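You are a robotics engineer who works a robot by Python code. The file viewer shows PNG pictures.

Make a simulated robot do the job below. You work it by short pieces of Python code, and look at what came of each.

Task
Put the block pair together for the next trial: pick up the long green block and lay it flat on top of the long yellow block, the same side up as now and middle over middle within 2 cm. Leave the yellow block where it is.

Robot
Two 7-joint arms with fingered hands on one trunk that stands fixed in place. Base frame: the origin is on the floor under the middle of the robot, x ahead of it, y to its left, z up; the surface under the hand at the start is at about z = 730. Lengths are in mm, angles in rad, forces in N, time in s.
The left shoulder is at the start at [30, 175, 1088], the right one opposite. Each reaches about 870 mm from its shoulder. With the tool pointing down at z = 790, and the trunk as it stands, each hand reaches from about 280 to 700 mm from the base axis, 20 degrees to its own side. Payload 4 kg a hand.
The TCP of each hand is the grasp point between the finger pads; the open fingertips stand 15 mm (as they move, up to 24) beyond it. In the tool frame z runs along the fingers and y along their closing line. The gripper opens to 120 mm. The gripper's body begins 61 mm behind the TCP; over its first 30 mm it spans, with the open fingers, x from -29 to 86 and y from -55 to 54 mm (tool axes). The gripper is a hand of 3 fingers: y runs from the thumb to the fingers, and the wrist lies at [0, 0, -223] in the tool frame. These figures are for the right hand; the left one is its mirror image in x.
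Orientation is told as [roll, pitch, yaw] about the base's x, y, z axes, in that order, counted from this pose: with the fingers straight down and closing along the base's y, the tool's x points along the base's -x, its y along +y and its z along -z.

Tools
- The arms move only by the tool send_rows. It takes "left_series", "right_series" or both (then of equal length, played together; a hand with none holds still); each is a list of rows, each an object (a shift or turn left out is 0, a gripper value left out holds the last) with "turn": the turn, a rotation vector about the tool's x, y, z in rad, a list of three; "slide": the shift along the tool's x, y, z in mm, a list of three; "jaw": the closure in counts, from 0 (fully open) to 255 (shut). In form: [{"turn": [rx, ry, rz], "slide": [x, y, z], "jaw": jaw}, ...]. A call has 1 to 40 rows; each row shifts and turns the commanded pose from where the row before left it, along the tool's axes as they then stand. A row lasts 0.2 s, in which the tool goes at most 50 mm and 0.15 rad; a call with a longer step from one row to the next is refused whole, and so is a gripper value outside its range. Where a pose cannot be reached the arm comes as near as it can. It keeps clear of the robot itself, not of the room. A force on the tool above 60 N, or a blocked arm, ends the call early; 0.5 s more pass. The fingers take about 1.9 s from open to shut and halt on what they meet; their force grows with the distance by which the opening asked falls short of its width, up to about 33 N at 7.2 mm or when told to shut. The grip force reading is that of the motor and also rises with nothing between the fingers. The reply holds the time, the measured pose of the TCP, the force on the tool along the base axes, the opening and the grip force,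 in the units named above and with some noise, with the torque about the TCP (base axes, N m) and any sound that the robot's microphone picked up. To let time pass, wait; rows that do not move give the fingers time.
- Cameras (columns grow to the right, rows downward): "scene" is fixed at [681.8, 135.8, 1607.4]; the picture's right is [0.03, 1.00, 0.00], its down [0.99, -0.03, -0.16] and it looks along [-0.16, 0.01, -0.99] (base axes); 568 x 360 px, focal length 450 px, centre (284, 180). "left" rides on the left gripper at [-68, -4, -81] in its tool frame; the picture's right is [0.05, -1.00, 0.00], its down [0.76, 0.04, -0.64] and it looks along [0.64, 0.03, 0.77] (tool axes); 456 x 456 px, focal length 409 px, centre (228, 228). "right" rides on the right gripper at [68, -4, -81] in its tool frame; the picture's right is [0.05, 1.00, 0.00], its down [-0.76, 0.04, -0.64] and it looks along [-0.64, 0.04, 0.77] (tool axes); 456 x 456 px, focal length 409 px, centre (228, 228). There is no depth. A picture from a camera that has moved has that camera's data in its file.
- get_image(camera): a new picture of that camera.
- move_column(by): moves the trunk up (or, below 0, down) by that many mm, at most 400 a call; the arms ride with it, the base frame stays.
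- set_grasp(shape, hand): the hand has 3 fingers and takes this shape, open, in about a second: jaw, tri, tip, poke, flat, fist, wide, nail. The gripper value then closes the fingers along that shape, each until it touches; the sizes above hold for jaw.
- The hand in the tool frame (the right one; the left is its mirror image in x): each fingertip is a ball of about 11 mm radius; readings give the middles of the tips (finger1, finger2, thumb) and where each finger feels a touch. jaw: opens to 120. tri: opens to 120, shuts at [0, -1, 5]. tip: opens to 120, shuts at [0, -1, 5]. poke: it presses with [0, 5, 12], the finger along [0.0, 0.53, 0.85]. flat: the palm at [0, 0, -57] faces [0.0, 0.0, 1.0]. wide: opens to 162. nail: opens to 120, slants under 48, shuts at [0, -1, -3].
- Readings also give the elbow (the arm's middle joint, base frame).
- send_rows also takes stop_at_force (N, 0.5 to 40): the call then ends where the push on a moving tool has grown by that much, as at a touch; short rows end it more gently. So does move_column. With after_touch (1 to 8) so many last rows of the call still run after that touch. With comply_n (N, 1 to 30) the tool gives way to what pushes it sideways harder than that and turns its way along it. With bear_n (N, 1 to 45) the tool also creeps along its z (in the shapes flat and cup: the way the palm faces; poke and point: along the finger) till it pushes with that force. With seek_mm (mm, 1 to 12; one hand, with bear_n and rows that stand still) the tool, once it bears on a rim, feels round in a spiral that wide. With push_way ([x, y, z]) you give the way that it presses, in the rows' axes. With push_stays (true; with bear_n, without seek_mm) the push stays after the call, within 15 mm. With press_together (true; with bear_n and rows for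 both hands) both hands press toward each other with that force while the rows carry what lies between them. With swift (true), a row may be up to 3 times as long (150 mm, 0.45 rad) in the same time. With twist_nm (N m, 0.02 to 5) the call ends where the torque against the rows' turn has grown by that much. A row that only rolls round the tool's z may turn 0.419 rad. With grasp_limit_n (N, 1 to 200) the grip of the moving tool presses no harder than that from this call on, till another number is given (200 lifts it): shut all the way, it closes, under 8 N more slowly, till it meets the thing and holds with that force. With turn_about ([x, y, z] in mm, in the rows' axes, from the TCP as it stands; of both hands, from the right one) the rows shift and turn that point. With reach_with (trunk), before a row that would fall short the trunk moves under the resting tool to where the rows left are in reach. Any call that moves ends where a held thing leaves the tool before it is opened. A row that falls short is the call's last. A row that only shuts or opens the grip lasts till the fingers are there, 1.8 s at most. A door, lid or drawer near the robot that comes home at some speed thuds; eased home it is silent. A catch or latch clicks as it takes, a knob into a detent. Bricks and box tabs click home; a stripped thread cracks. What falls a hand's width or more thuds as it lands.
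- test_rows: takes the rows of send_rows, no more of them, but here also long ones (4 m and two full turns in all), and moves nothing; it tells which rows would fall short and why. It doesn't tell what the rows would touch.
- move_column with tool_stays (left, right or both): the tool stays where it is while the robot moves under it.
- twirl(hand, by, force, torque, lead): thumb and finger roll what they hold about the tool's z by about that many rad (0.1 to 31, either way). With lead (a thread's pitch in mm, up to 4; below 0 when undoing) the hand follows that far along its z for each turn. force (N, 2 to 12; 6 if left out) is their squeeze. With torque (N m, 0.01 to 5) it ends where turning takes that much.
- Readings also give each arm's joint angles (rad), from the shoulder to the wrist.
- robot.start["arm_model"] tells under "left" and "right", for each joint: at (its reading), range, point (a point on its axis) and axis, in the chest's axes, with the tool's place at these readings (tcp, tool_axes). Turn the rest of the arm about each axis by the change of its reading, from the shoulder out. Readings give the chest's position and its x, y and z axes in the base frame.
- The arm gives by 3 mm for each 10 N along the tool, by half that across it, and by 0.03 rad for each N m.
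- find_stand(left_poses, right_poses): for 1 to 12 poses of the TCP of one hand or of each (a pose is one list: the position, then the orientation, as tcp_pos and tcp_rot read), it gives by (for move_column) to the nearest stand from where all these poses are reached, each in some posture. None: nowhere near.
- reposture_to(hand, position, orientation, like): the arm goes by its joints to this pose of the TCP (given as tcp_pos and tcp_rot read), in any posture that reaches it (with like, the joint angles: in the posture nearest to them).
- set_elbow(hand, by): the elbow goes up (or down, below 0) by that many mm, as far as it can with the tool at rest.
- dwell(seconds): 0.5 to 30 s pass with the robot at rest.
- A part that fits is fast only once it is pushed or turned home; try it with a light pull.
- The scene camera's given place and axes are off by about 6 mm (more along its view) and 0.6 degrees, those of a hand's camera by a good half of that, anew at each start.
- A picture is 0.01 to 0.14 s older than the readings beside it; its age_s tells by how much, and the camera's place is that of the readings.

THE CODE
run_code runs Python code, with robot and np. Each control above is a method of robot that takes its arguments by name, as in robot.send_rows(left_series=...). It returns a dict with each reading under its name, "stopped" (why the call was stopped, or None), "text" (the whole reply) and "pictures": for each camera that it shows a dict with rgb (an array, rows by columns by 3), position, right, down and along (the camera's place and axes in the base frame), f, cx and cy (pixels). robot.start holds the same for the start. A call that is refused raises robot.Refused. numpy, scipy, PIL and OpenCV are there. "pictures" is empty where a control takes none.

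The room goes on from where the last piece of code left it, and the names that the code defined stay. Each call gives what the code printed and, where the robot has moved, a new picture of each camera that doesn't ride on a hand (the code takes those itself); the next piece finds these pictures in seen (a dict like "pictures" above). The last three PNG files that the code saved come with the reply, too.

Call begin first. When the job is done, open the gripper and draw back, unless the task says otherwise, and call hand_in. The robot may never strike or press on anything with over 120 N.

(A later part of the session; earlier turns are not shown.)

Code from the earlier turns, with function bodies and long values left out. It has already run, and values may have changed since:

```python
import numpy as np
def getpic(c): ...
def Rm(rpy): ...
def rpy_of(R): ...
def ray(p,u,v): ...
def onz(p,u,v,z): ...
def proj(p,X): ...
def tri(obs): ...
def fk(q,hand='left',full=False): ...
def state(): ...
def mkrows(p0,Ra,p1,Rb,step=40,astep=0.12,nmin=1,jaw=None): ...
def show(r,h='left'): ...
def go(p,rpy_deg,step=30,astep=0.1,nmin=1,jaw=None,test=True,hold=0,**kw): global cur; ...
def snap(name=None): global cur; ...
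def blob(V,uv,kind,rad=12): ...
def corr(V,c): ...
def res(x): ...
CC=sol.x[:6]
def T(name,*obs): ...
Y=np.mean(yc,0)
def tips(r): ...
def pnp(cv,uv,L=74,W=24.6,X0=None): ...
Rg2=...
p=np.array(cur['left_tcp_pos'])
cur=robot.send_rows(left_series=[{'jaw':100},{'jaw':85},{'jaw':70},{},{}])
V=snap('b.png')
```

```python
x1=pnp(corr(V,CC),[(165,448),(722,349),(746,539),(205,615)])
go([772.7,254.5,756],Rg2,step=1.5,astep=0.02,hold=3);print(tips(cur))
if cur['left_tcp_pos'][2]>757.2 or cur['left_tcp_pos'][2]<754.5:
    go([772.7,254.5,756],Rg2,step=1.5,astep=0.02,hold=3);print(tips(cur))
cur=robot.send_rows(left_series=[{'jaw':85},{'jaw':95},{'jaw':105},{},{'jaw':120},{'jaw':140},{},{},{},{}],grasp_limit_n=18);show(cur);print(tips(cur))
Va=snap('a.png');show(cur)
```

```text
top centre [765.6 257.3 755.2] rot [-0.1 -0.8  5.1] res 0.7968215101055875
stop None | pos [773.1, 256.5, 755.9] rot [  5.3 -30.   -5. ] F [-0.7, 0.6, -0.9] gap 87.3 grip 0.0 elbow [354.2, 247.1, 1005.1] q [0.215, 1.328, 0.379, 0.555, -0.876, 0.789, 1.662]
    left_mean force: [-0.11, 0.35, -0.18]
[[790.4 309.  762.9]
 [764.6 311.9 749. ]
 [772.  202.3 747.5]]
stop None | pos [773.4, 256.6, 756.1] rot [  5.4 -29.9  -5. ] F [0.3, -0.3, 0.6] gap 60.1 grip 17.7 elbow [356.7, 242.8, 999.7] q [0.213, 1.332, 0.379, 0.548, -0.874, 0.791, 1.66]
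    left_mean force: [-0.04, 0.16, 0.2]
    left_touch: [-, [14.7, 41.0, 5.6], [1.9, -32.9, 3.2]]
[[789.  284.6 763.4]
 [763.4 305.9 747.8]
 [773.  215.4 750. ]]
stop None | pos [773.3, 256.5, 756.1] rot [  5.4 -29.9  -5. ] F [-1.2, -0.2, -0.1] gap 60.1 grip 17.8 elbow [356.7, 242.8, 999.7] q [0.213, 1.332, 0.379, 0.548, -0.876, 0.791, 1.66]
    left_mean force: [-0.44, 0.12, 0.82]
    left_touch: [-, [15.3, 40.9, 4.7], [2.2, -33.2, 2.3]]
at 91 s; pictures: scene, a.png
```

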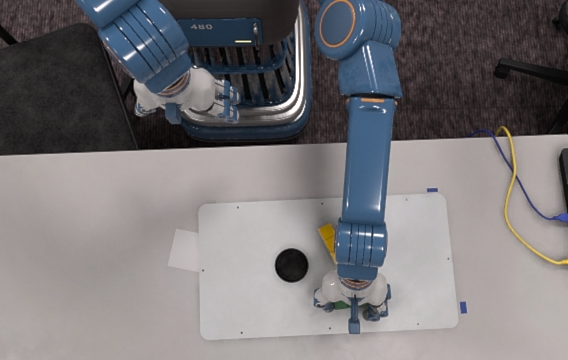

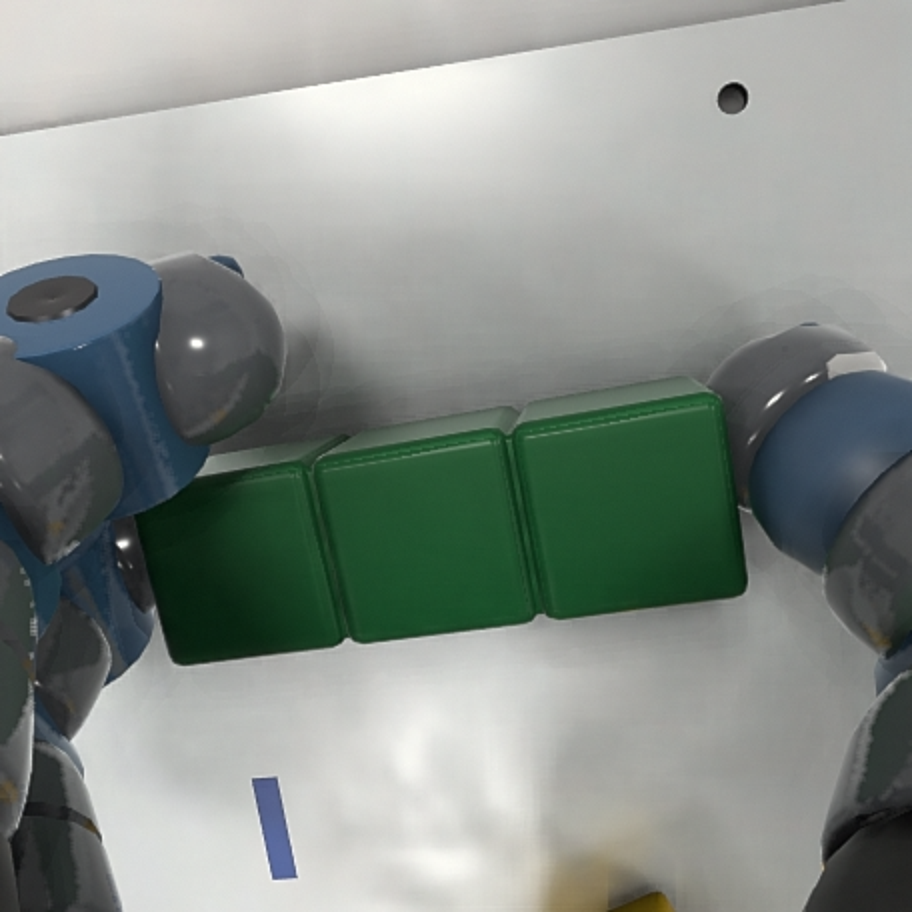

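```python
cur=robot.send_rows(left_series=[{'jaw':122},{},{}],grasp_limit_n=9);show(cur)
go([748,310,757.5],Rg2,step=6,hold=2,stop_at_force=6)
V=snap('a.png');show(cur);print(tips(cur))
```

```text
stop None | pos [773.5, 256.5, 755.9] rot [  5.4 -29.9  -5. ] F [-0.3, 0.0, 0.3] gap 63.1 grip 0.0 elbow [356.7, 242.8, 999.7] q [0.215, 1.333, 0.379, 0.548, -0.874, 0.791, 1.658]
    left_mean force: [0.03, 0.07, 0.61]
    left_touch: [-, [14.3, 41.4, 4.0], [2.2, -33.2, 2.3]]
stop None | pos [747.9, 308.4, 759.4] rot [  5.4 -30.   -4.9] F [-0.7, 0.2, -0.2] gap 63.0 grip 0.0 elbow [339.8, 295.0, 1037.2] q [0.335, 1.182, 0.36, 0.803, -0.867, 0.686, 1.667]
    left_mean force: [-0.32, -0.13, -0.25]
    left_touch: [-, [14.7, 41.0, 4.9], [2.0, -32.9, 2.8]]
stop None | pos [747.9, 308.3, 759.4] rot [  5.4 -30.   -4.9] F [0.3, 0.7, -0.6] gap 63.0 grip 0.0 elbow [335.0, 293.7, 1034.2] q [0.333, 1.182, 0.36, 0.803, -0.867, 0.686, 1.667]
    left_mean force: [-0.21, 0.08, 0.11]
    left_touch: [-, [15.1, 41.8, 5.1], [2.0, -32.7, 3.2]]
[[763.8 335.9 766.9]
 [737.2 358.6 751.4]
 [747.9 265.1 753.1]]
at 96 s; pictures: scene, a.png
```

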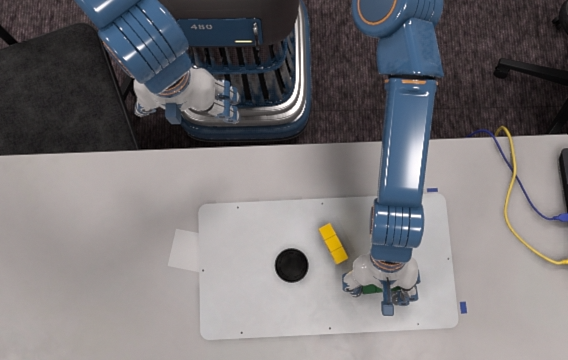

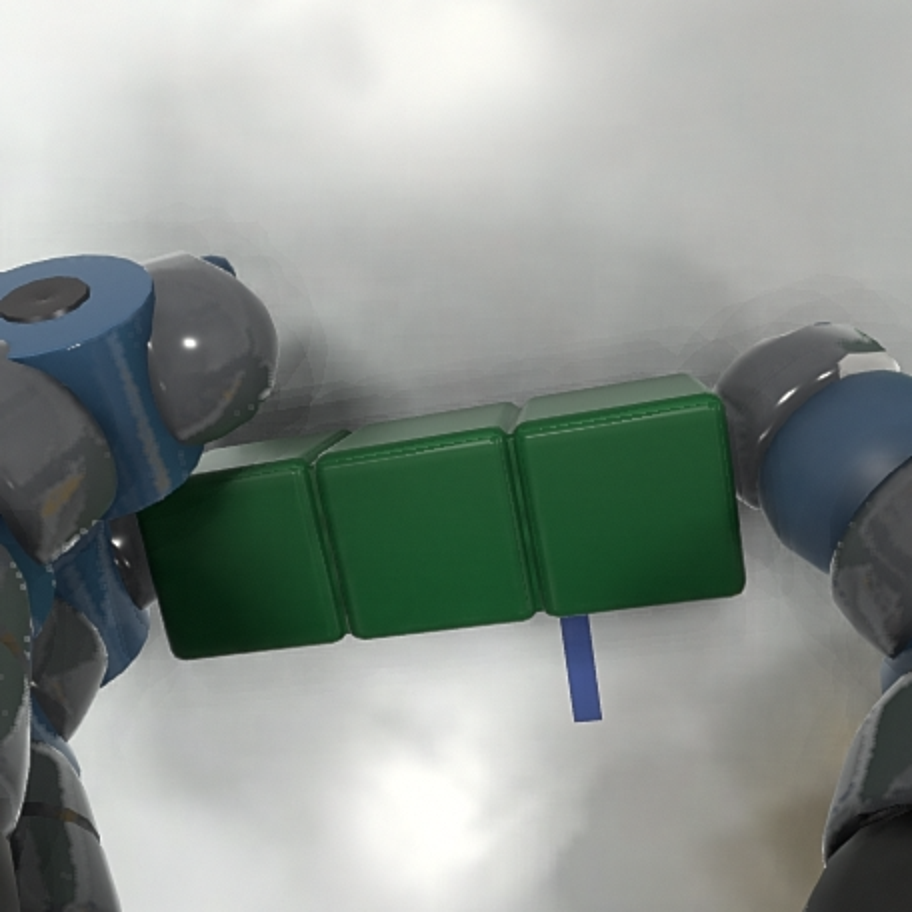

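```python
go([725,342,757.5],Rg2,step=6,hold=1,stop_at_force=6)
V=snap('a.png')
if cur['stopped'] is None and 'left_touch' in cur['text']:
    go([642,345,757.5],Rg2,step=6,hold=2,stop_at_force=6)
V=snap('b.png');show(cur);print(tips(cur))
```

```text
stop None | pos [726.6, 340.5, 756.9] rot [  4.9 -30.   -5.3] F [0.3, 0.3, -0.3] gap 62.4 grip 0.0 elbow [322.1, 324.1, 1047.6] q [0.419, 1.112, 0.368, 0.918, -0.85, 0.632, 1.623]
    left_touch: [-, [15.1, 41.1, 4.6], [2.0, -32.9, 2.5]]
stop None | pos [640.0, 345.7, 757.8] rot [  5.3 -29.7  -5.5] F [-0.2, 0.1, 0.7] gap 62.6 grip 0.1 elbow [273.9, 343.0, 1130.2] q [0.449, 0.82, 0.215, 1.463, -0.956, 0.37, 1.874]
    left_mean force: [-0.23, 0.36, -0.47]
    left_touch: [-, [15.0, 41.1, 5.3], [2.0, -33.1, 3.5]]
stop None | pos [640.0, 345.7, 757.7] rot [  5.1 -29.7  -5.4] F [-1.1, 0.1, 0.8] gap 62.3 grip 0.0 elbow [273.9, 343.0, 1130.2] q [0.449, 0.822, 0.215, 1.463, -0.956, 0.37, 1.874]
    left_mean force: [-0.17, 0.23, -0.64]
    left_touch: [-, [15.0, 40.1, 5.0], [1.8, -33.1, 3.0]]
[[656.2 373.1 765. ]
 [630.4 395.8 749.3]
 [639.9 303.3 751.6]]
at 103 s; pictures: scene, a.png, b.png
```

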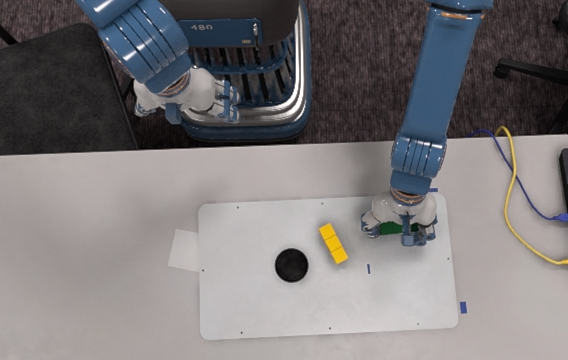

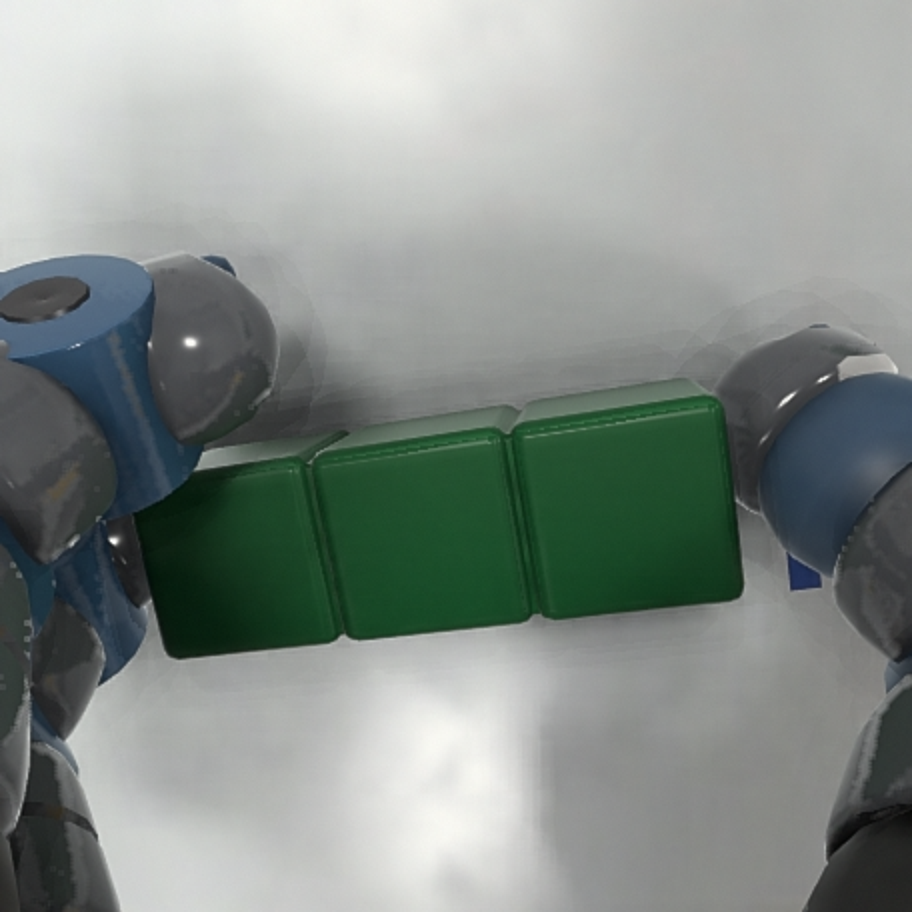

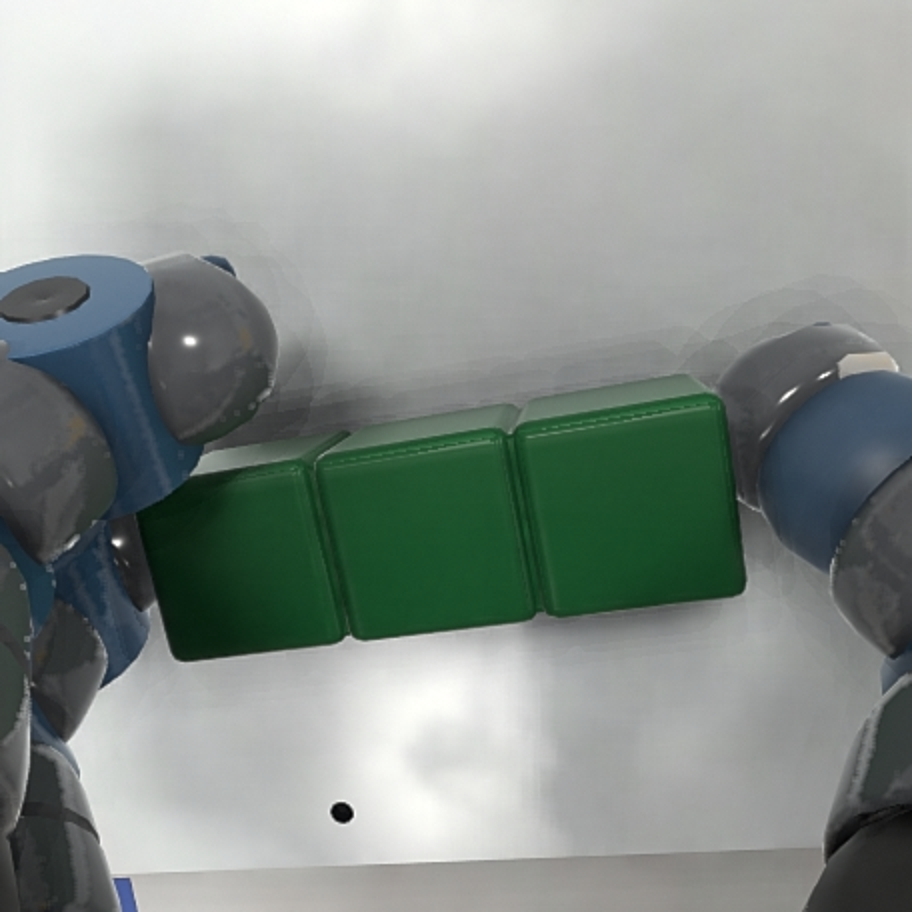

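```python
p=np.array(cur['left_tcp_pos'])
go(p+[0,0,-2.2],Rm(cur['left_tcp_rot']),step=1,hold=2,stop_at_force=2.5)
cur=robot.send_rows(left_series=[{'jaw':105},{'jaw':90},{'jaw':70},{'jaw':50},{},{}]);show(cur)
Vr=snap('a.png');show(cur)
p=np.array(cur['left_tcp_pos'])
if 'left_touch' not in cur['text']:
    go(p+[0,0,70],Rm(cur['left_tcp_rot']),step=12,hold=2)
    Vr2=snap('b.png')
```

```text
stop None | pos [640.4, 345.6, 755.8] rot [  5.2 -29.7  -5.4] F [-0.3, -1.0, -0.8] gap 62.3 grip 0.1 elbow [274.8, 347.1, 1130.0] q [0.445, 0.824, 0.208, 1.463, -0.958, 0.367, 1.88]
    left_mean force: [0.32, 0.22, 0.04]
    left_touch: [-, [15.0, 40.9, 4.9], [2.4, -33.7, 3.0]]
stop None | pos [640.5, 345.7, 756.0] rot [  5.2 -29.7  -5.4] F [-0.7, 0.0, -0.4] gap 96.1 grip 0.0 elbow [274.8, 347.1, 1130.0] q [0.445, 0.824, 0.209, 1.463, -0.958, 0.367, 1.878]
    left_mean force: [0.01, 0.08, 0.08]
stop None | pos [640.5, 345.7, 756.0] rot [  5.2 -29.7  -5.4] F [0.0, -0.4, -0.3] gap 96.1 grip 0.0 elbow [274.8, 347.1, 1130.0] q [0.445, 0.824, 0.209, 1.463, -0.958, 0.367, 1.878]
    left_mean force: [0.02, -0.32, 0.46]
stop None | pos [639.5, 346.5, 826.3] rot [  5.2 -29.7  -5.4] F [0.2, 0.2, 0.2] gap 96.1 grip 0.1 elbow [253.1, 351.5, 1158.3] q [0.478, 0.716, 0.321, 1.459, -0.881, 0.506, 1.791]
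    left_mean force: [0.02, 0.1, 0.07]
at 110 s; pictures: scene, a.png, b.png
```

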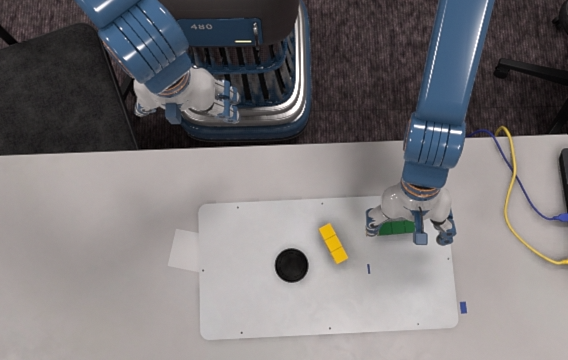

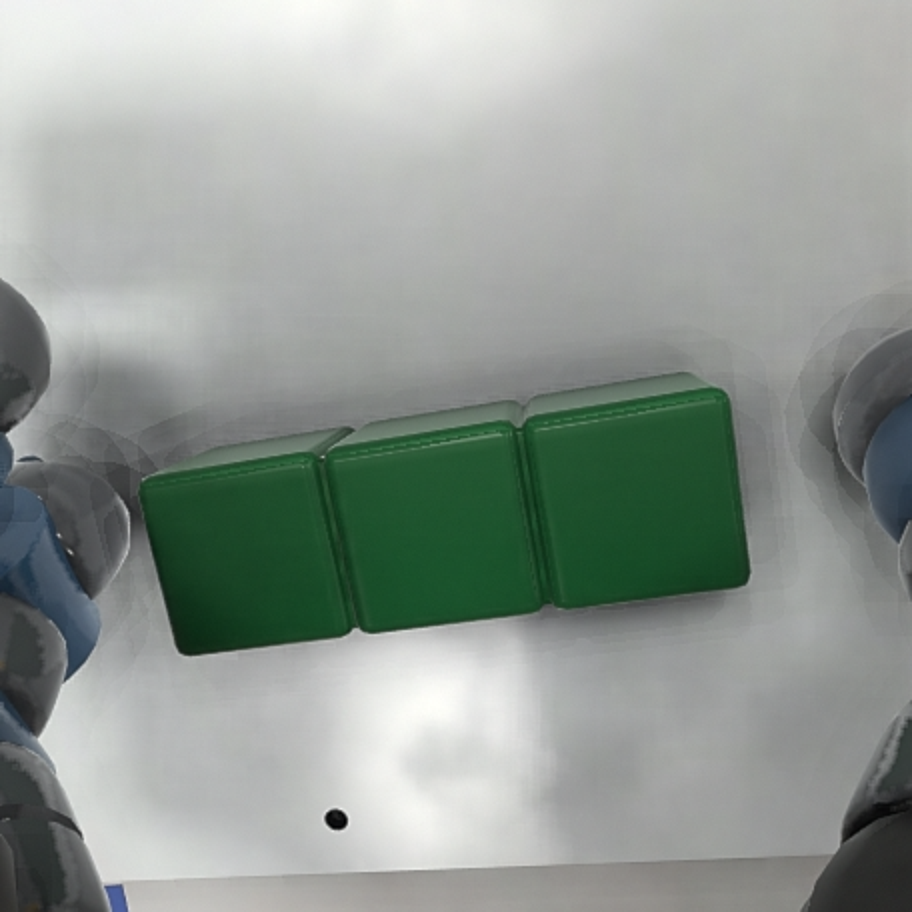

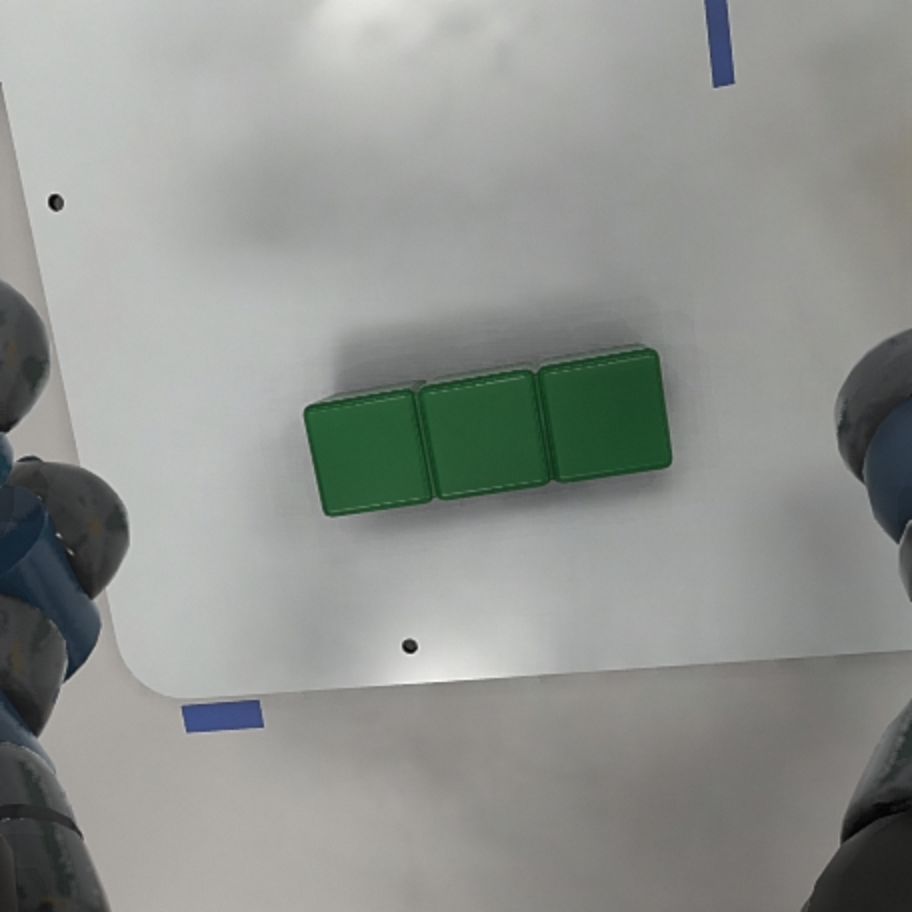

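```python
xa=pnp(corr(Vr,CC),[(137,478),(728,386),(752,585),(180,659)],X0=np.r_[631,350,757,0,0,0])
xb=pnp(corr(Vr2,CC),[(302,406),(658,346),(674,466),(325,519)],X0=np.r_[631,350,757,0,0,0])
G2=(xa[:3]+xb[:3])/2;gy=np.degrees(xa[5]+xb[5])/2;print(G2,gy)
def path(wps,p0=None,Ra=None):
    p0=cur['left_tcp_pos'] if p0 is None else p0;Ra=Rm(cur['left_tcp_rot']) if Ra is None else Ra
    rows=[]
    for p,r in wps:
        R=Rm(np.radians(r));rows+=mkrows(p0,Ra,p,R,step=60,astep=0.25);p0,Ra=p,R
    return rows
for fy in [-154,26]:
    rows=path([([G2[0],G2[1],815],[0,0,gy-90]),([G2[0],G2[1],751],[0,0,gy-90]),([G2[0],G2[1],810],[0,0,gy-90]),([Y[0],Y[1],810],[0,0,fy]),([Y[0],Y[1],775],[0,0,fy])])
    print(fy,len(rows),robot.test_rows(left_series=rows)['text'])
```

```text
top centre [630.6 350.  754. ] rot [0.9 0.6 4.3] res 0.26722000101077015
top centre [632.2 348.7 756.5] rot [1.  0.6 4.5] res 0.05837655209057857
[631.4 349.4 755.2] 4.363277056382668
-154 16 every row is in reach
left fingertips at the last pose, as now bent (base frame): [[674.0, 166.0, 769.0], [701.0, 179.0, 769.0], [635.0, 279.0, 771.0]]
26 19 every row is in reach
left fingertips at the last pose, as now bent (base frame): [[650.0, 284.0, 769.0], [623.0, 270.0, 769.0], [688.0, 171.0, 771.0]]
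at 110 s; pictures: scene
```

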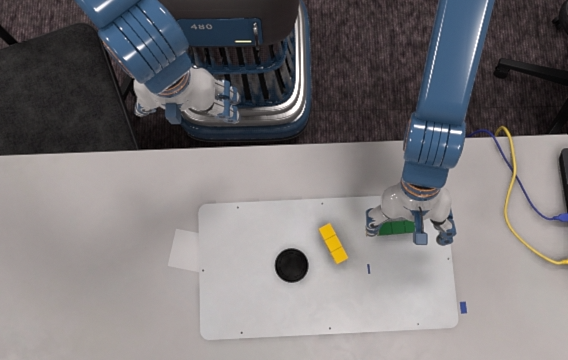

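```python
go([G2[0],G2[1],815],[0,0,gy-90],step=15,astep=0.08,hold=2,jaw=140)
go([G2[0],G2[1],785],[0,0,gy-90],step=8,hold=3,stop_at_force=3)
V=snap('a.png');show(cur);print(tips(cur))
```

```text
stop None | pos [631.9, 350.0, 815.8] rot [  0.1  -0.1 -85.4] F [-0.3, 0.1, -0.1] gap 54.1 grip 0.1 elbow [324.0, 315.2, 1052.4] q [0.408, 1.119, 0.586, 0.656, -0.876, 1.445, 0.059]
    left_mean force: [0.03, -0.28, 0.52]
stop None | pos [631.3, 347.5, 784.5] rot [ -0.1   0.2 -85.5] F [0.3, -1.3, 0.2] gap 54.1 grip 0.0 elbow [324.2, 320.3, 1043.0] q [0.426, 1.148, 0.567, 0.695, -0.881, 1.382, 0.075]
    left_mean force: [-0.07, -0.3, -0.09]
stop None | pos [631.3, 347.5, 784.6] rot [ -0.1   0.2 -85.5] F [-0.2, -1.4, -0.6] gap 54.1 grip 0.0 elbow [324.2, 320.3, 1043.0] q [0.426, 1.148, 0.567, 0.693, -0.881, 1.382, 0.075]
    left_mean force: [0.02, -0.02, -0.15]
[[669.2 335.2 779.8]
 [668.2 365.6 780.2]
 [591.8 344.8 781.7]]
at 117 s; pictures: scene, a.png
```

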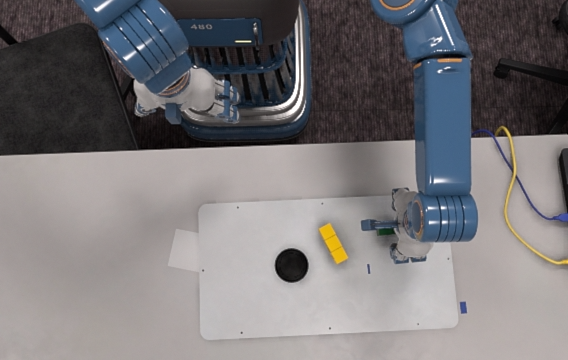

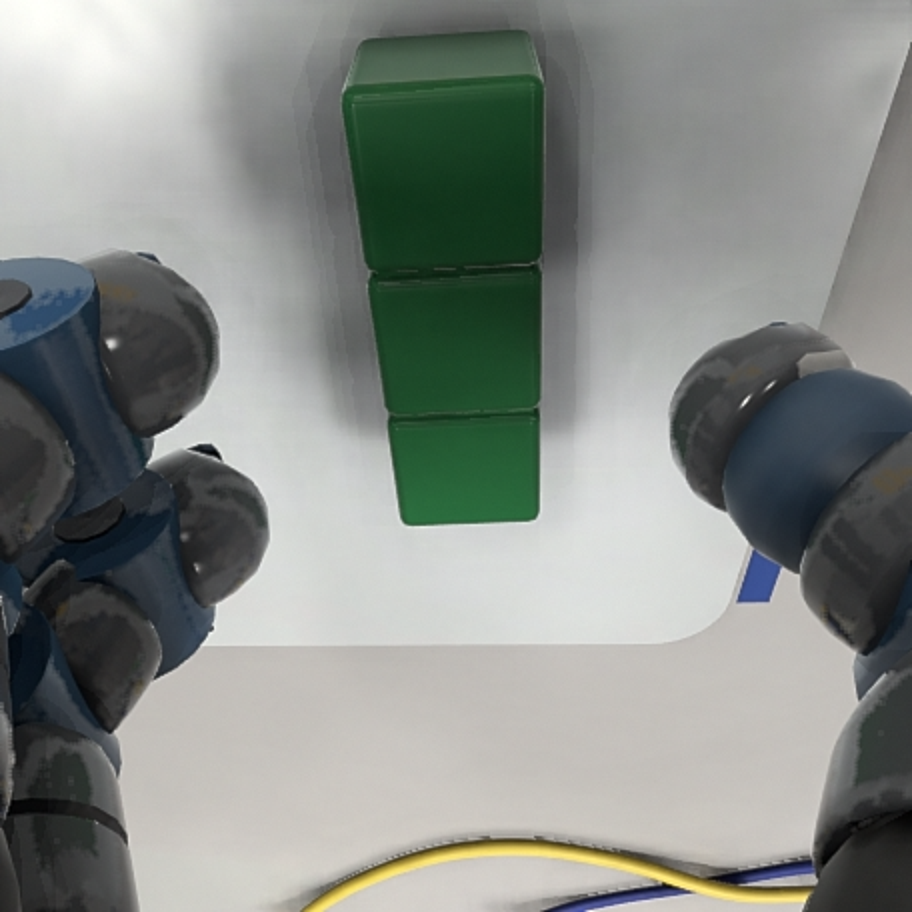

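```python
xc=pnp(corr(V,CC),[(398,527),(340,87),(545,77),(541,521)],X0=np.r_[631,350,757,0,0,0])
cur=robot.send_rows(left_series=[{'jaw':165},{},{}]);show(cur)
go([631.4,349.4,762],[0,0,gy-90],step=4,hold=2,stop_at_force=3)
if cur['stopped'] is None:
    go([631.4,349.4,747],[0,0,gy-90],step=1.2,stop_at_force=2.5);print(tips(cur))
V=snap('a.png');show(cur);print(tips(cur))
```

```text
top centre [633.4 349.4 756.4] rot [0.5 0.3 4.4] res 1.1504381145327898
stop None | pos [631.2, 347.4, 784.6] rot [ -0.1   0.2 -85.5] F [-0.6, -0.2, 1.6] gap 42.5 grip 0.1 elbow [324.2, 320.3, 1043.0] q [0.426, 1.148, 0.567, 0.693, -0.881, 1.382, 0.075]
    left_mean force: [0.04, -0.02, 0.13]
stop None | pos [632.9, 350.3, 761.6] rot [ -0.1   0.2 -85.5] F [0.0, 0.2, -0.3] gap 42.5 grip 0.0 elbow [329.9, 321.5, 1023.9] q [0.454, 1.199, 0.625, 0.684, -0.953, 1.363, 0.084]
    left_mean force: [-0.1, 0.01, -0.08]
stop stopped in row 12 (left hand): the force on the tool changed by as much as was asked; the commanded pose now lies on the row's line, as far along as the tool got | pos [632.3, 347.5, 750.5] rot [ -0.2  -0.2 -85.5] F [0.1, -0.3, 1.2] gap 43.5 grip 0.0 elbow [328.0, 323.6, 1020.5] q [0.461, 1.213, 0.623, 0.689, -0.948, 1.347, 0.082]
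    left_touch: [-, -, [0.7, -35.1, 16.8]]
[[664.7 334.9 744.6]
 [662.5 365.3 745.8]
 [599.  345.2 747.9]]
stop None | pos [632.4, 347.5, 750.9] rot [ -0.1  -0.2 -85.5] F [0.5, 0.1, 2.1] gap 42.4 grip 0.1 elbow [328.0, 323.6, 1020.5] q [0.461, 1.211, 0.623, 0.689, -0.948, 1.347, 0.082]
    left_mean force: [0.35, -0.09, 1.45]
    left_touch: [-, -, [1.1, -35.4, 18.3]]
[[664.8 334.9 745.1]
 [662.6 365.3 746.3]
 [599.6 344.5 746.8]]
at 123 s; pictures: scene, a.png
```

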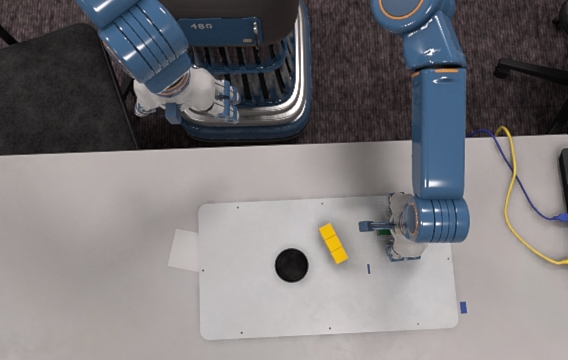

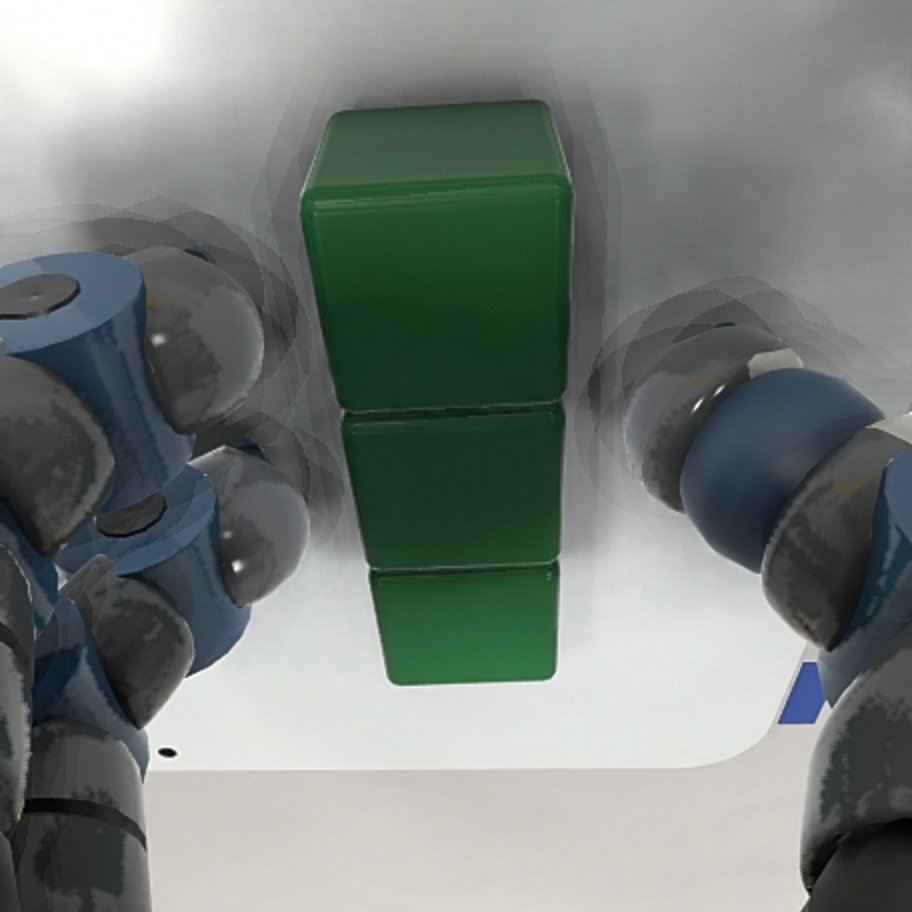

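```python
go([632.2,349.2,753],[0,0,gy-90],step=1.2,hold=3)
cur=robot.dwell(seconds=0.5);show(cur)
if 'left_touch' not in cur['text'] and cur['left_tcp_pos'][2]<755:
    cur=robot.send_rows(left_series=[{'jaw':180},{'jaw':192},{'jaw':202},{},{'jaw':215},{'jaw':235},{},{},{},{}],grasp_limit_n=12);show(cur);print(tips(cur))
Vb=snap('a.png');show(cur)
```

```text
stop None | pos [632.2, 350.7, 751.9] rot [  0.1   0.2 -86.1] F [0.8, -0.7, 0.9] gap 43.8 grip 0.0 elbow [325.1, 323.2, 1025.6] q [0.466, 1.199, 0.62, 0.71, -0.951, 1.339, 0.082]
    left_mean force: [-0.08, 0.39, -0.06]
stop None | pos [632.2, 350.8, 752.0] rot [  0.1   0.2 -86.1] F [-0.8, 0.1, 0.1] gap 43.8 grip 0.0 elbow [325.1, 323.2, 1025.6] q [0.466, 1.199, 0.62, 0.71, -0.951, 1.339, 0.082]
    left_mean force: [0.22, 0.24, -0.08]
stop None | pos [632.2, 350.8, 751.8] rot [  0.1   0.2 -86.1] F [0.0, 1.0, 0.3] gap 23.6 grip 12.3 elbow [325.1, 323.2, 1025.6] q [0.466, 1.199, 0.62, 0.71, -0.951, 1.339, 0.082]
    left_mean force: [0.12, -0.11, -0.05]
    left_touch: [[-15.8, 13.5, 3.7], [14.3, 13.3, 3.9], [0.1, -11.8, 3.0]]
[[656.  337.4 748.6]
 [653.2 367.4 747.4]
 [611.4 349.8 750.1]]
stop None | pos [632.2, 350.8, 751.8] rot [  0.1   0.2 -86.1] F [-0.4, 0.1, 0.6] gap 23.6 grip 12.1 elbow [325.1, 323.2, 1025.6] q [0.466, 1.199, 0.62, 0.71, -0.951, 1.339, 0.082]
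    left_mean force: [-0.13, -0.11, 0.17]
    left_touch: [[-14.6, 13.3, 4.1], [15.6, 13.1, 3.7], [-0.2, -12.0, 3.5]]
at 130 s; pictures: scene, a.png
```

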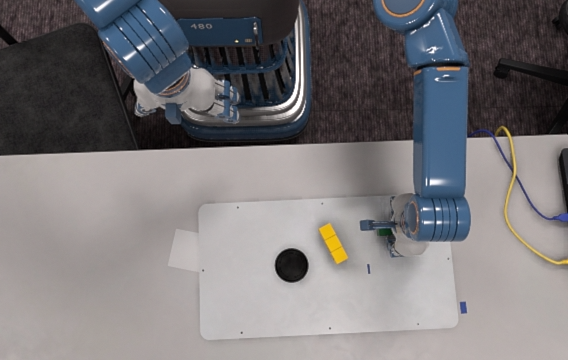

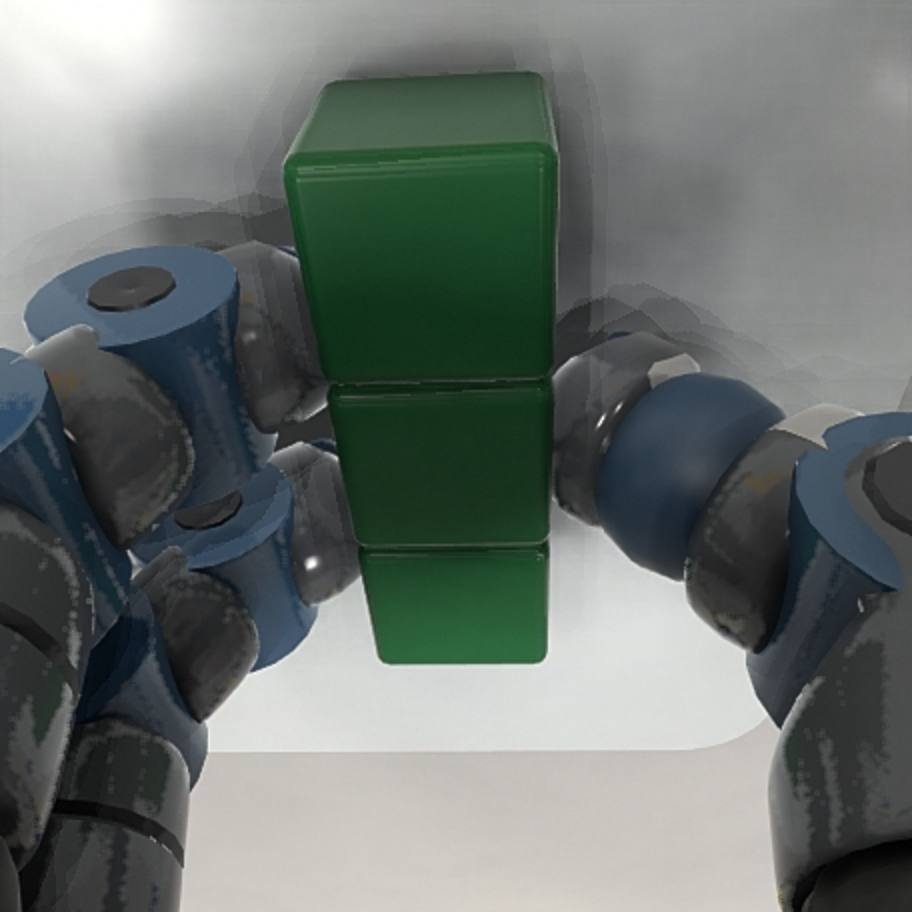

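```python
def gmask(V):
    im=V['rgb'].astype(int);return (im[...,1]>im[...,0]+18)&(im[...,1]>im[...,2]+10)
def gstat(V):
    m=gmask(V);ys,xs=np.nonzero(m);return m.sum(),round(xs.mean(),1),round(ys.mean(),1),np.percentile(ys,[0.2,99.8])
print(gstat(Vb))
p=np.array(cur['left_tcp_pos'])
go(p+[0,0,12],[0,0,gy-90],step=3,hold=2)
V=snap();print(gstat(V))
robot.dwell(seconds=1.5)
V=snap('a.png');show(cur);print(gstat(V))
```

```text
(np.int64(31878), np.float64(218.4), np.float64(175.5), array([ 40., 331.]))
stop None | pos [630.6, 351.5, 764.4] rot [  0.   -0.2 -85.6] F [0.2, 0.1, -0.2] gap 23.6 grip 12.1 elbow [325.8, 326.1, 1031.5] q [0.461, 1.185, 0.623, 0.7, -0.937, 1.36, 0.08]
    left_mean force: [0.49, -0.22, -0.25]
    left_touch: [[-15.0, 13.0, 3.9], [14.2, 13.0, 4.1], [0.6, -12.3, 2.8]]
(np.int64(31546), np.float64(218.3), np.float64(173.5), array([ 39., 331.]))
stop None | pos [630.6, 351.4, 764.2] rot [  0.   -0.2 -85.6] F [-0.6, -0.4, -0.2] gap 23.5 grip 12.4 elbow [325.8, 326.1, 1031.5] q [0.461, 1.185, 0.623, 0.7, -0.937, 1.36, 0.08]
    left_mean force: [-0.21, 0.05, -0.16]
    left_touch: [[-15.1, 12.9, 4.4], [14.1, 13.6, 3.5], [0.5, -12.0, 2.3]]
(np.int64(31955), np.float64(218.9), np.float64(173.9), array([ 39., 331.]))
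at 133 s; pictures: scene, a.png
```

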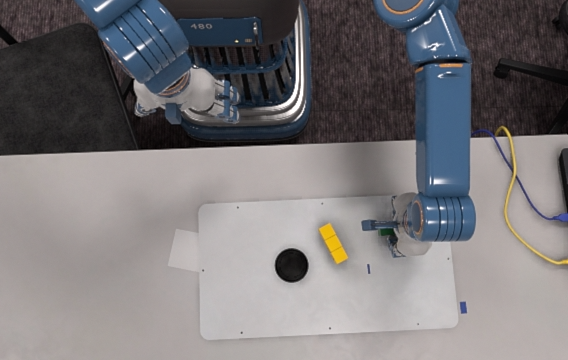

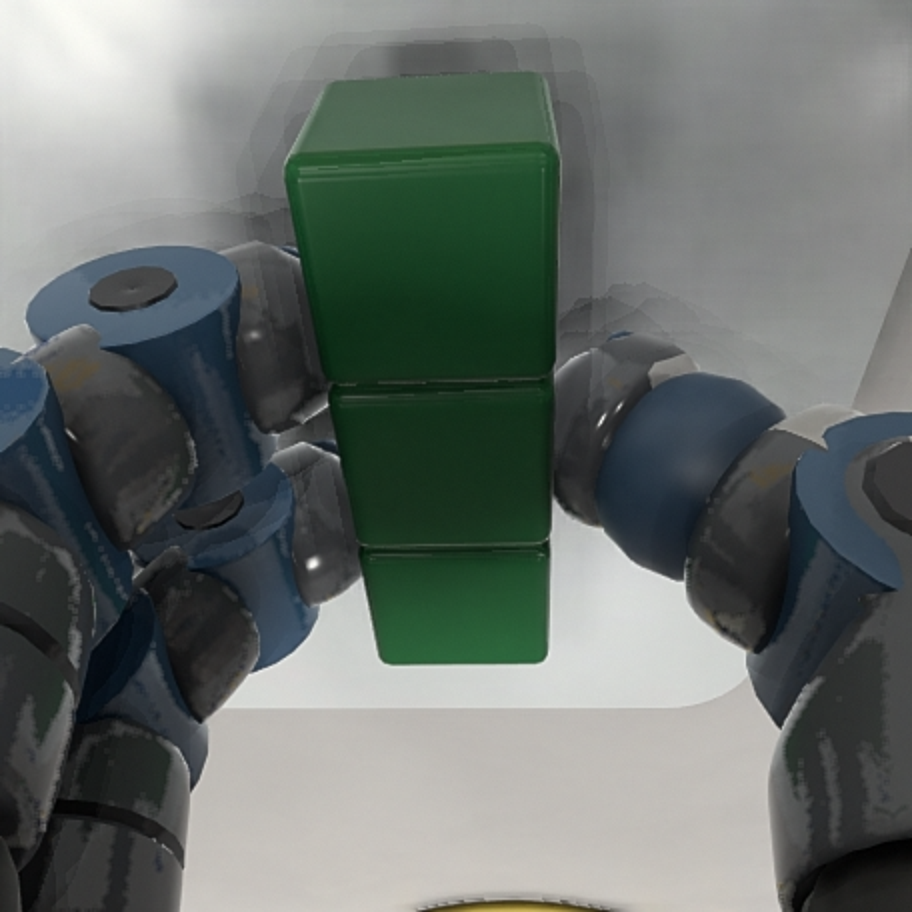

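```python
xh=pnp(corr(V,CC),[(378,666),(283,157),(561,142),(548,662)],X0=np.r_[631,350,770,0,0,0])
off=V['R'].T@(xh[:3]-V['tcp']);print('block top centre in tool',off)
go([631,350,803],[0,0,gy-90],step=8,hold=1)
go([645,290,803],[0,0,-154],step=10,astep=0.06,hold=1)
Rp=Rm(np.radians([0,0,-154]));tp=Y-Rp@off;print(tp)
go([tp[0],tp[1],803],Rp,step=10,hold=3)
V=snap('a.png');show(cur);print(gstat(V))
```

```text
top centre [632.6 350.7 768.1] rot [0.5 0.4 4.5] res 0.25052963897940117
block top centre in tool [-0.9  2.  -3.9]
stop None | pos [632.0, 349.6, 803.9] rot [  0.   -0.2 -85.6] F [0.0, -0.3, -0.9] gap 23.5 grip 11.5 elbow [323.1, 319.1, 1047.5] q [0.433, 1.136, 0.625, 0.675, -0.913, 1.426, 0.07]
    left_touch: [[-15.2, 13.2, 4.7], [15.6, 12.7, 4.2], [-0.8, -12.7, 3.4]]
stop None | pos [645.4, 290.2, 801.8] rot [  -0.3   -0.1 -154.1] F [0.4, -0.5, -0.6] gap 22.1 grip 11.9 elbow [334.9, 298.0, 1044.1] q [0.374, 1.197, 0.752, 0.686, -1.054, 1.461, -0.991]
    left_touch: [[-15.1, 13.2, 4.0], [14.8, 13.2, 3.7], [-0.7, -11.4, 2.8]]
[660.4 227.8 753.6]
stop None | pos [661.1, 227.3, 803.7] rot [   0.     0.5 -154. ] F [0.1, -0.5, 0.1] gap 21.9 grip 11.5 elbow [350.1, 253.8, 1037.4] q [0.246, 1.253, 0.726, 0.611, -1.044, 1.473, -0.923]
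    left_mean force: [0.23, -0.2, -0.42]
    left_touch: [[-14.8, 12.9, 4.3], [15.0, 13.7, 3.5], [0.3, -12.4, 3.3]]
stop None | pos [660.9, 227.4, 803.6] rot [   0.     0.5 -154. ] F [0.5, 0.5, 0.0] gap 20.9 grip 12.0 elbow [349.6, 253.6, 1037.1] q [0.246, 1.253, 0.726, 0.611, -1.044, 1.473, -0.923]
    left_mean force: [0.04, -0.28, -0.33]
    left_touch: [[-14.6, 13.4, 4.3], [15.1, 12.6, 4.2], [0.1, -12.4, 3.5]]
(np.int64(29988), np.float64(220.0), np.float64(182.5), array([ 45., 329.]))
at 142 s; pictures: scene, a.png
```

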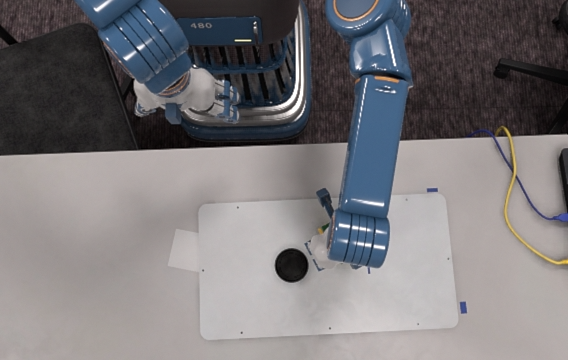

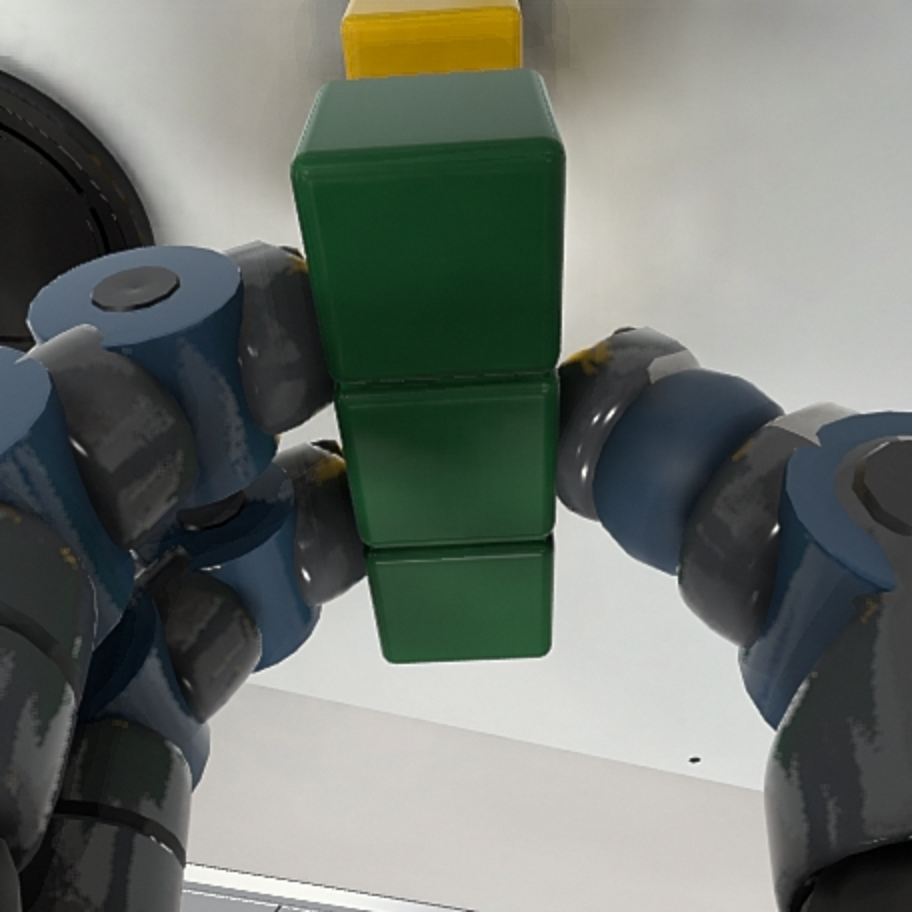

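```python
cv=corr(V,CC)
xh=pnp(cv,[(383,666),(289,155),(567,135),(552,657)],X0=np.r_[660,226,807,0,0,np.radians(-64)])
yn=np.array([onz(cv,u/2,v/2,756.5) for u,v in [(341,15),(521,8)]]);print(yn,yn.mean(0))
ax=np.array([np.cos(np.radians(26)),np.sin(np.radians(26)),0]);Y2=yn.mean(0)+37*ax;print('yellow centre',Y2,Y)
off=V['R'].T@(xh[:3]-V['tcp']);print(off)
Yt=(Y+Y2)/2;tp=Yt-Rp@off;print(tp)
go([tp[0],tp[1],784],Rp,step=4,hold=3,stop_at_force=3)
V=snap('a.png');show(cur)
```

```text
top centre [659.4 225.6 807.2] rot [  0.3  -2.1 -63.7] res 0.33646361092502275
[[631.6 197.5 756.5]
 [621.3 219.4 756.5]] [626.4 208.5 756.5]
yellow centre [659.7 224.7 756.5] [660.5 225.6 757.5]
[-2.1  1.  -3.6]
[661.6 227.  753.4]
stop None | pos [659.9, 226.4, 783.9] rot [   0.1   -0.4 -154. ] F [-0.3, 0.5, 0.0] gap 20.9 grip 12.1 elbow [349.5, 250.9, 1025.7] q [0.25, 1.292, 0.717, 0.586, -1.04, 1.456, -0.937]
    left_mean force: [-0.37, 0.3, -0.57]
    left_touch: [[-14.6, 13.3, 3.7], [14.6, 12.8, 3.6], [0.3, -12.2, 3.3]]
stop None | pos [659.8, 226.5, 784.1] rot [  -0.1   -0.3 -154. ] F [-0.2, -0.1, -0.8] gap 20.9 grip 12.6 elbow [351.7, 253.5, 1026.6] q [0.25, 1.292, 0.717, 0.586, -1.04, 1.456, -0.937]
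    left_mean force: [-0.05, -0.12, -0.66]
    left_touch: [[-14.3, 12.9, 3.5], [14.6, 12.1, 4.0], [0.8, -12.1, 2.7]]
at 144 s; pictures: scene, a.png
```

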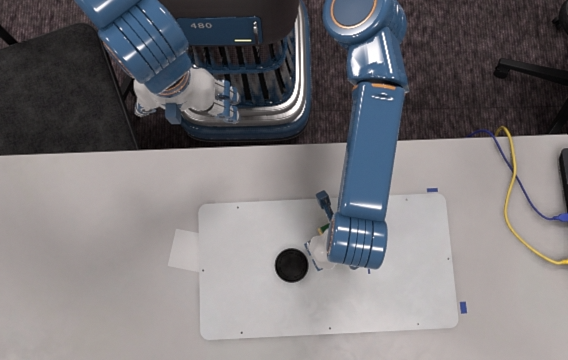

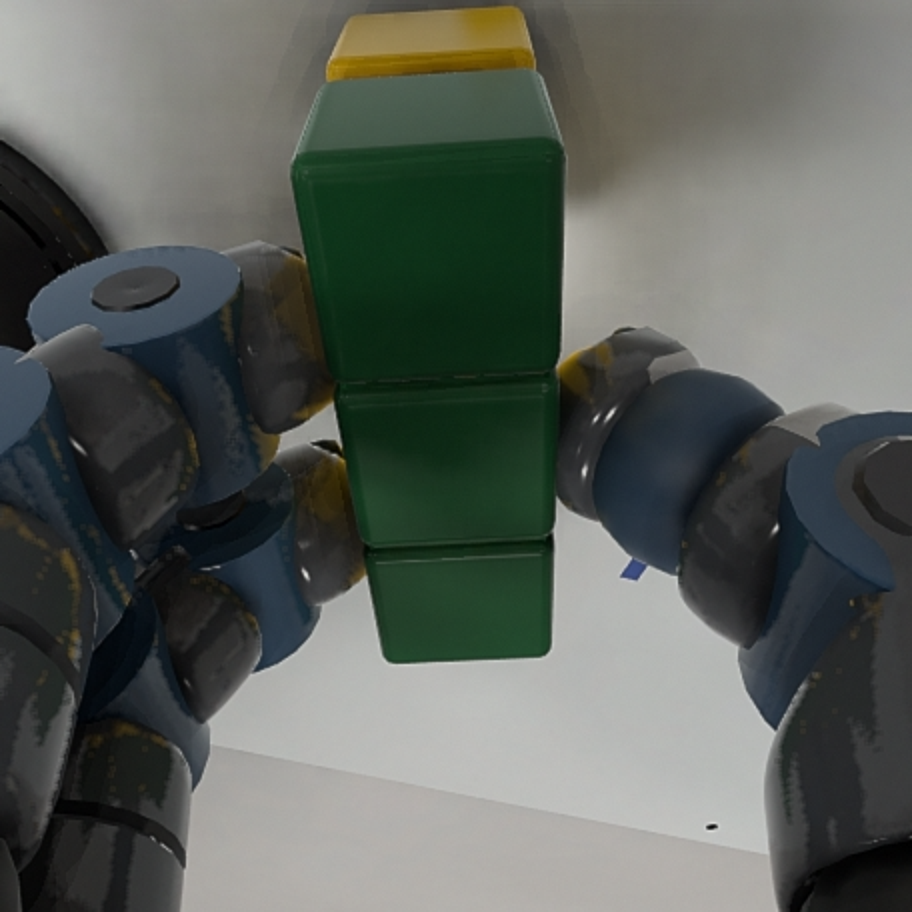

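```python
rows=[{'slide':[0,0,1.0]} for _ in range(12)]
cur=robot.send_rows(left_series=rows,stop_at_force=2.5);show(cur)
V=snap('a.png');show(cur)
```

```text
stop stopped in row 10 (left hand): the force on the tool changed by as much as was asked; the commanded pose now lies on the row's line, as far along as the tool got | pos [661.2, 226.1, 777.7] rot [  -0.1   -0.3 -154. ] F [-0.2, 0.5, 1.1] gap 23.3 grip 12.0 elbow [354.1, 251.2, 1023.0] q [0.251, 1.304, 0.712, 0.583, -1.04, 1.445, -0.939]
    left_touch: [[-15.3, 13.3, 4.0], [15.2, 12.9, 3.9], [0.6, -12.1, 1.7]]
stop None | pos [660.8, 226.3, 777.7] rot [   0.1   -0.3 -153.8] F [0.4, -1.3, 2.0] gap 23.3 grip 12.5 elbow [352.7, 249.9, 1022.6] q [0.253, 1.3, 0.712, 0.588, -1.04, 1.443, -0.937]
    left_mean force: [0.65, 0.27, 1.49]
    left_touch: [[-15.4, 12.9, 3.7], [14.9, 12.8, 4.3], [0.5, -12.0, 1.9]]
at 147 s; pictures: scene, a.png
```

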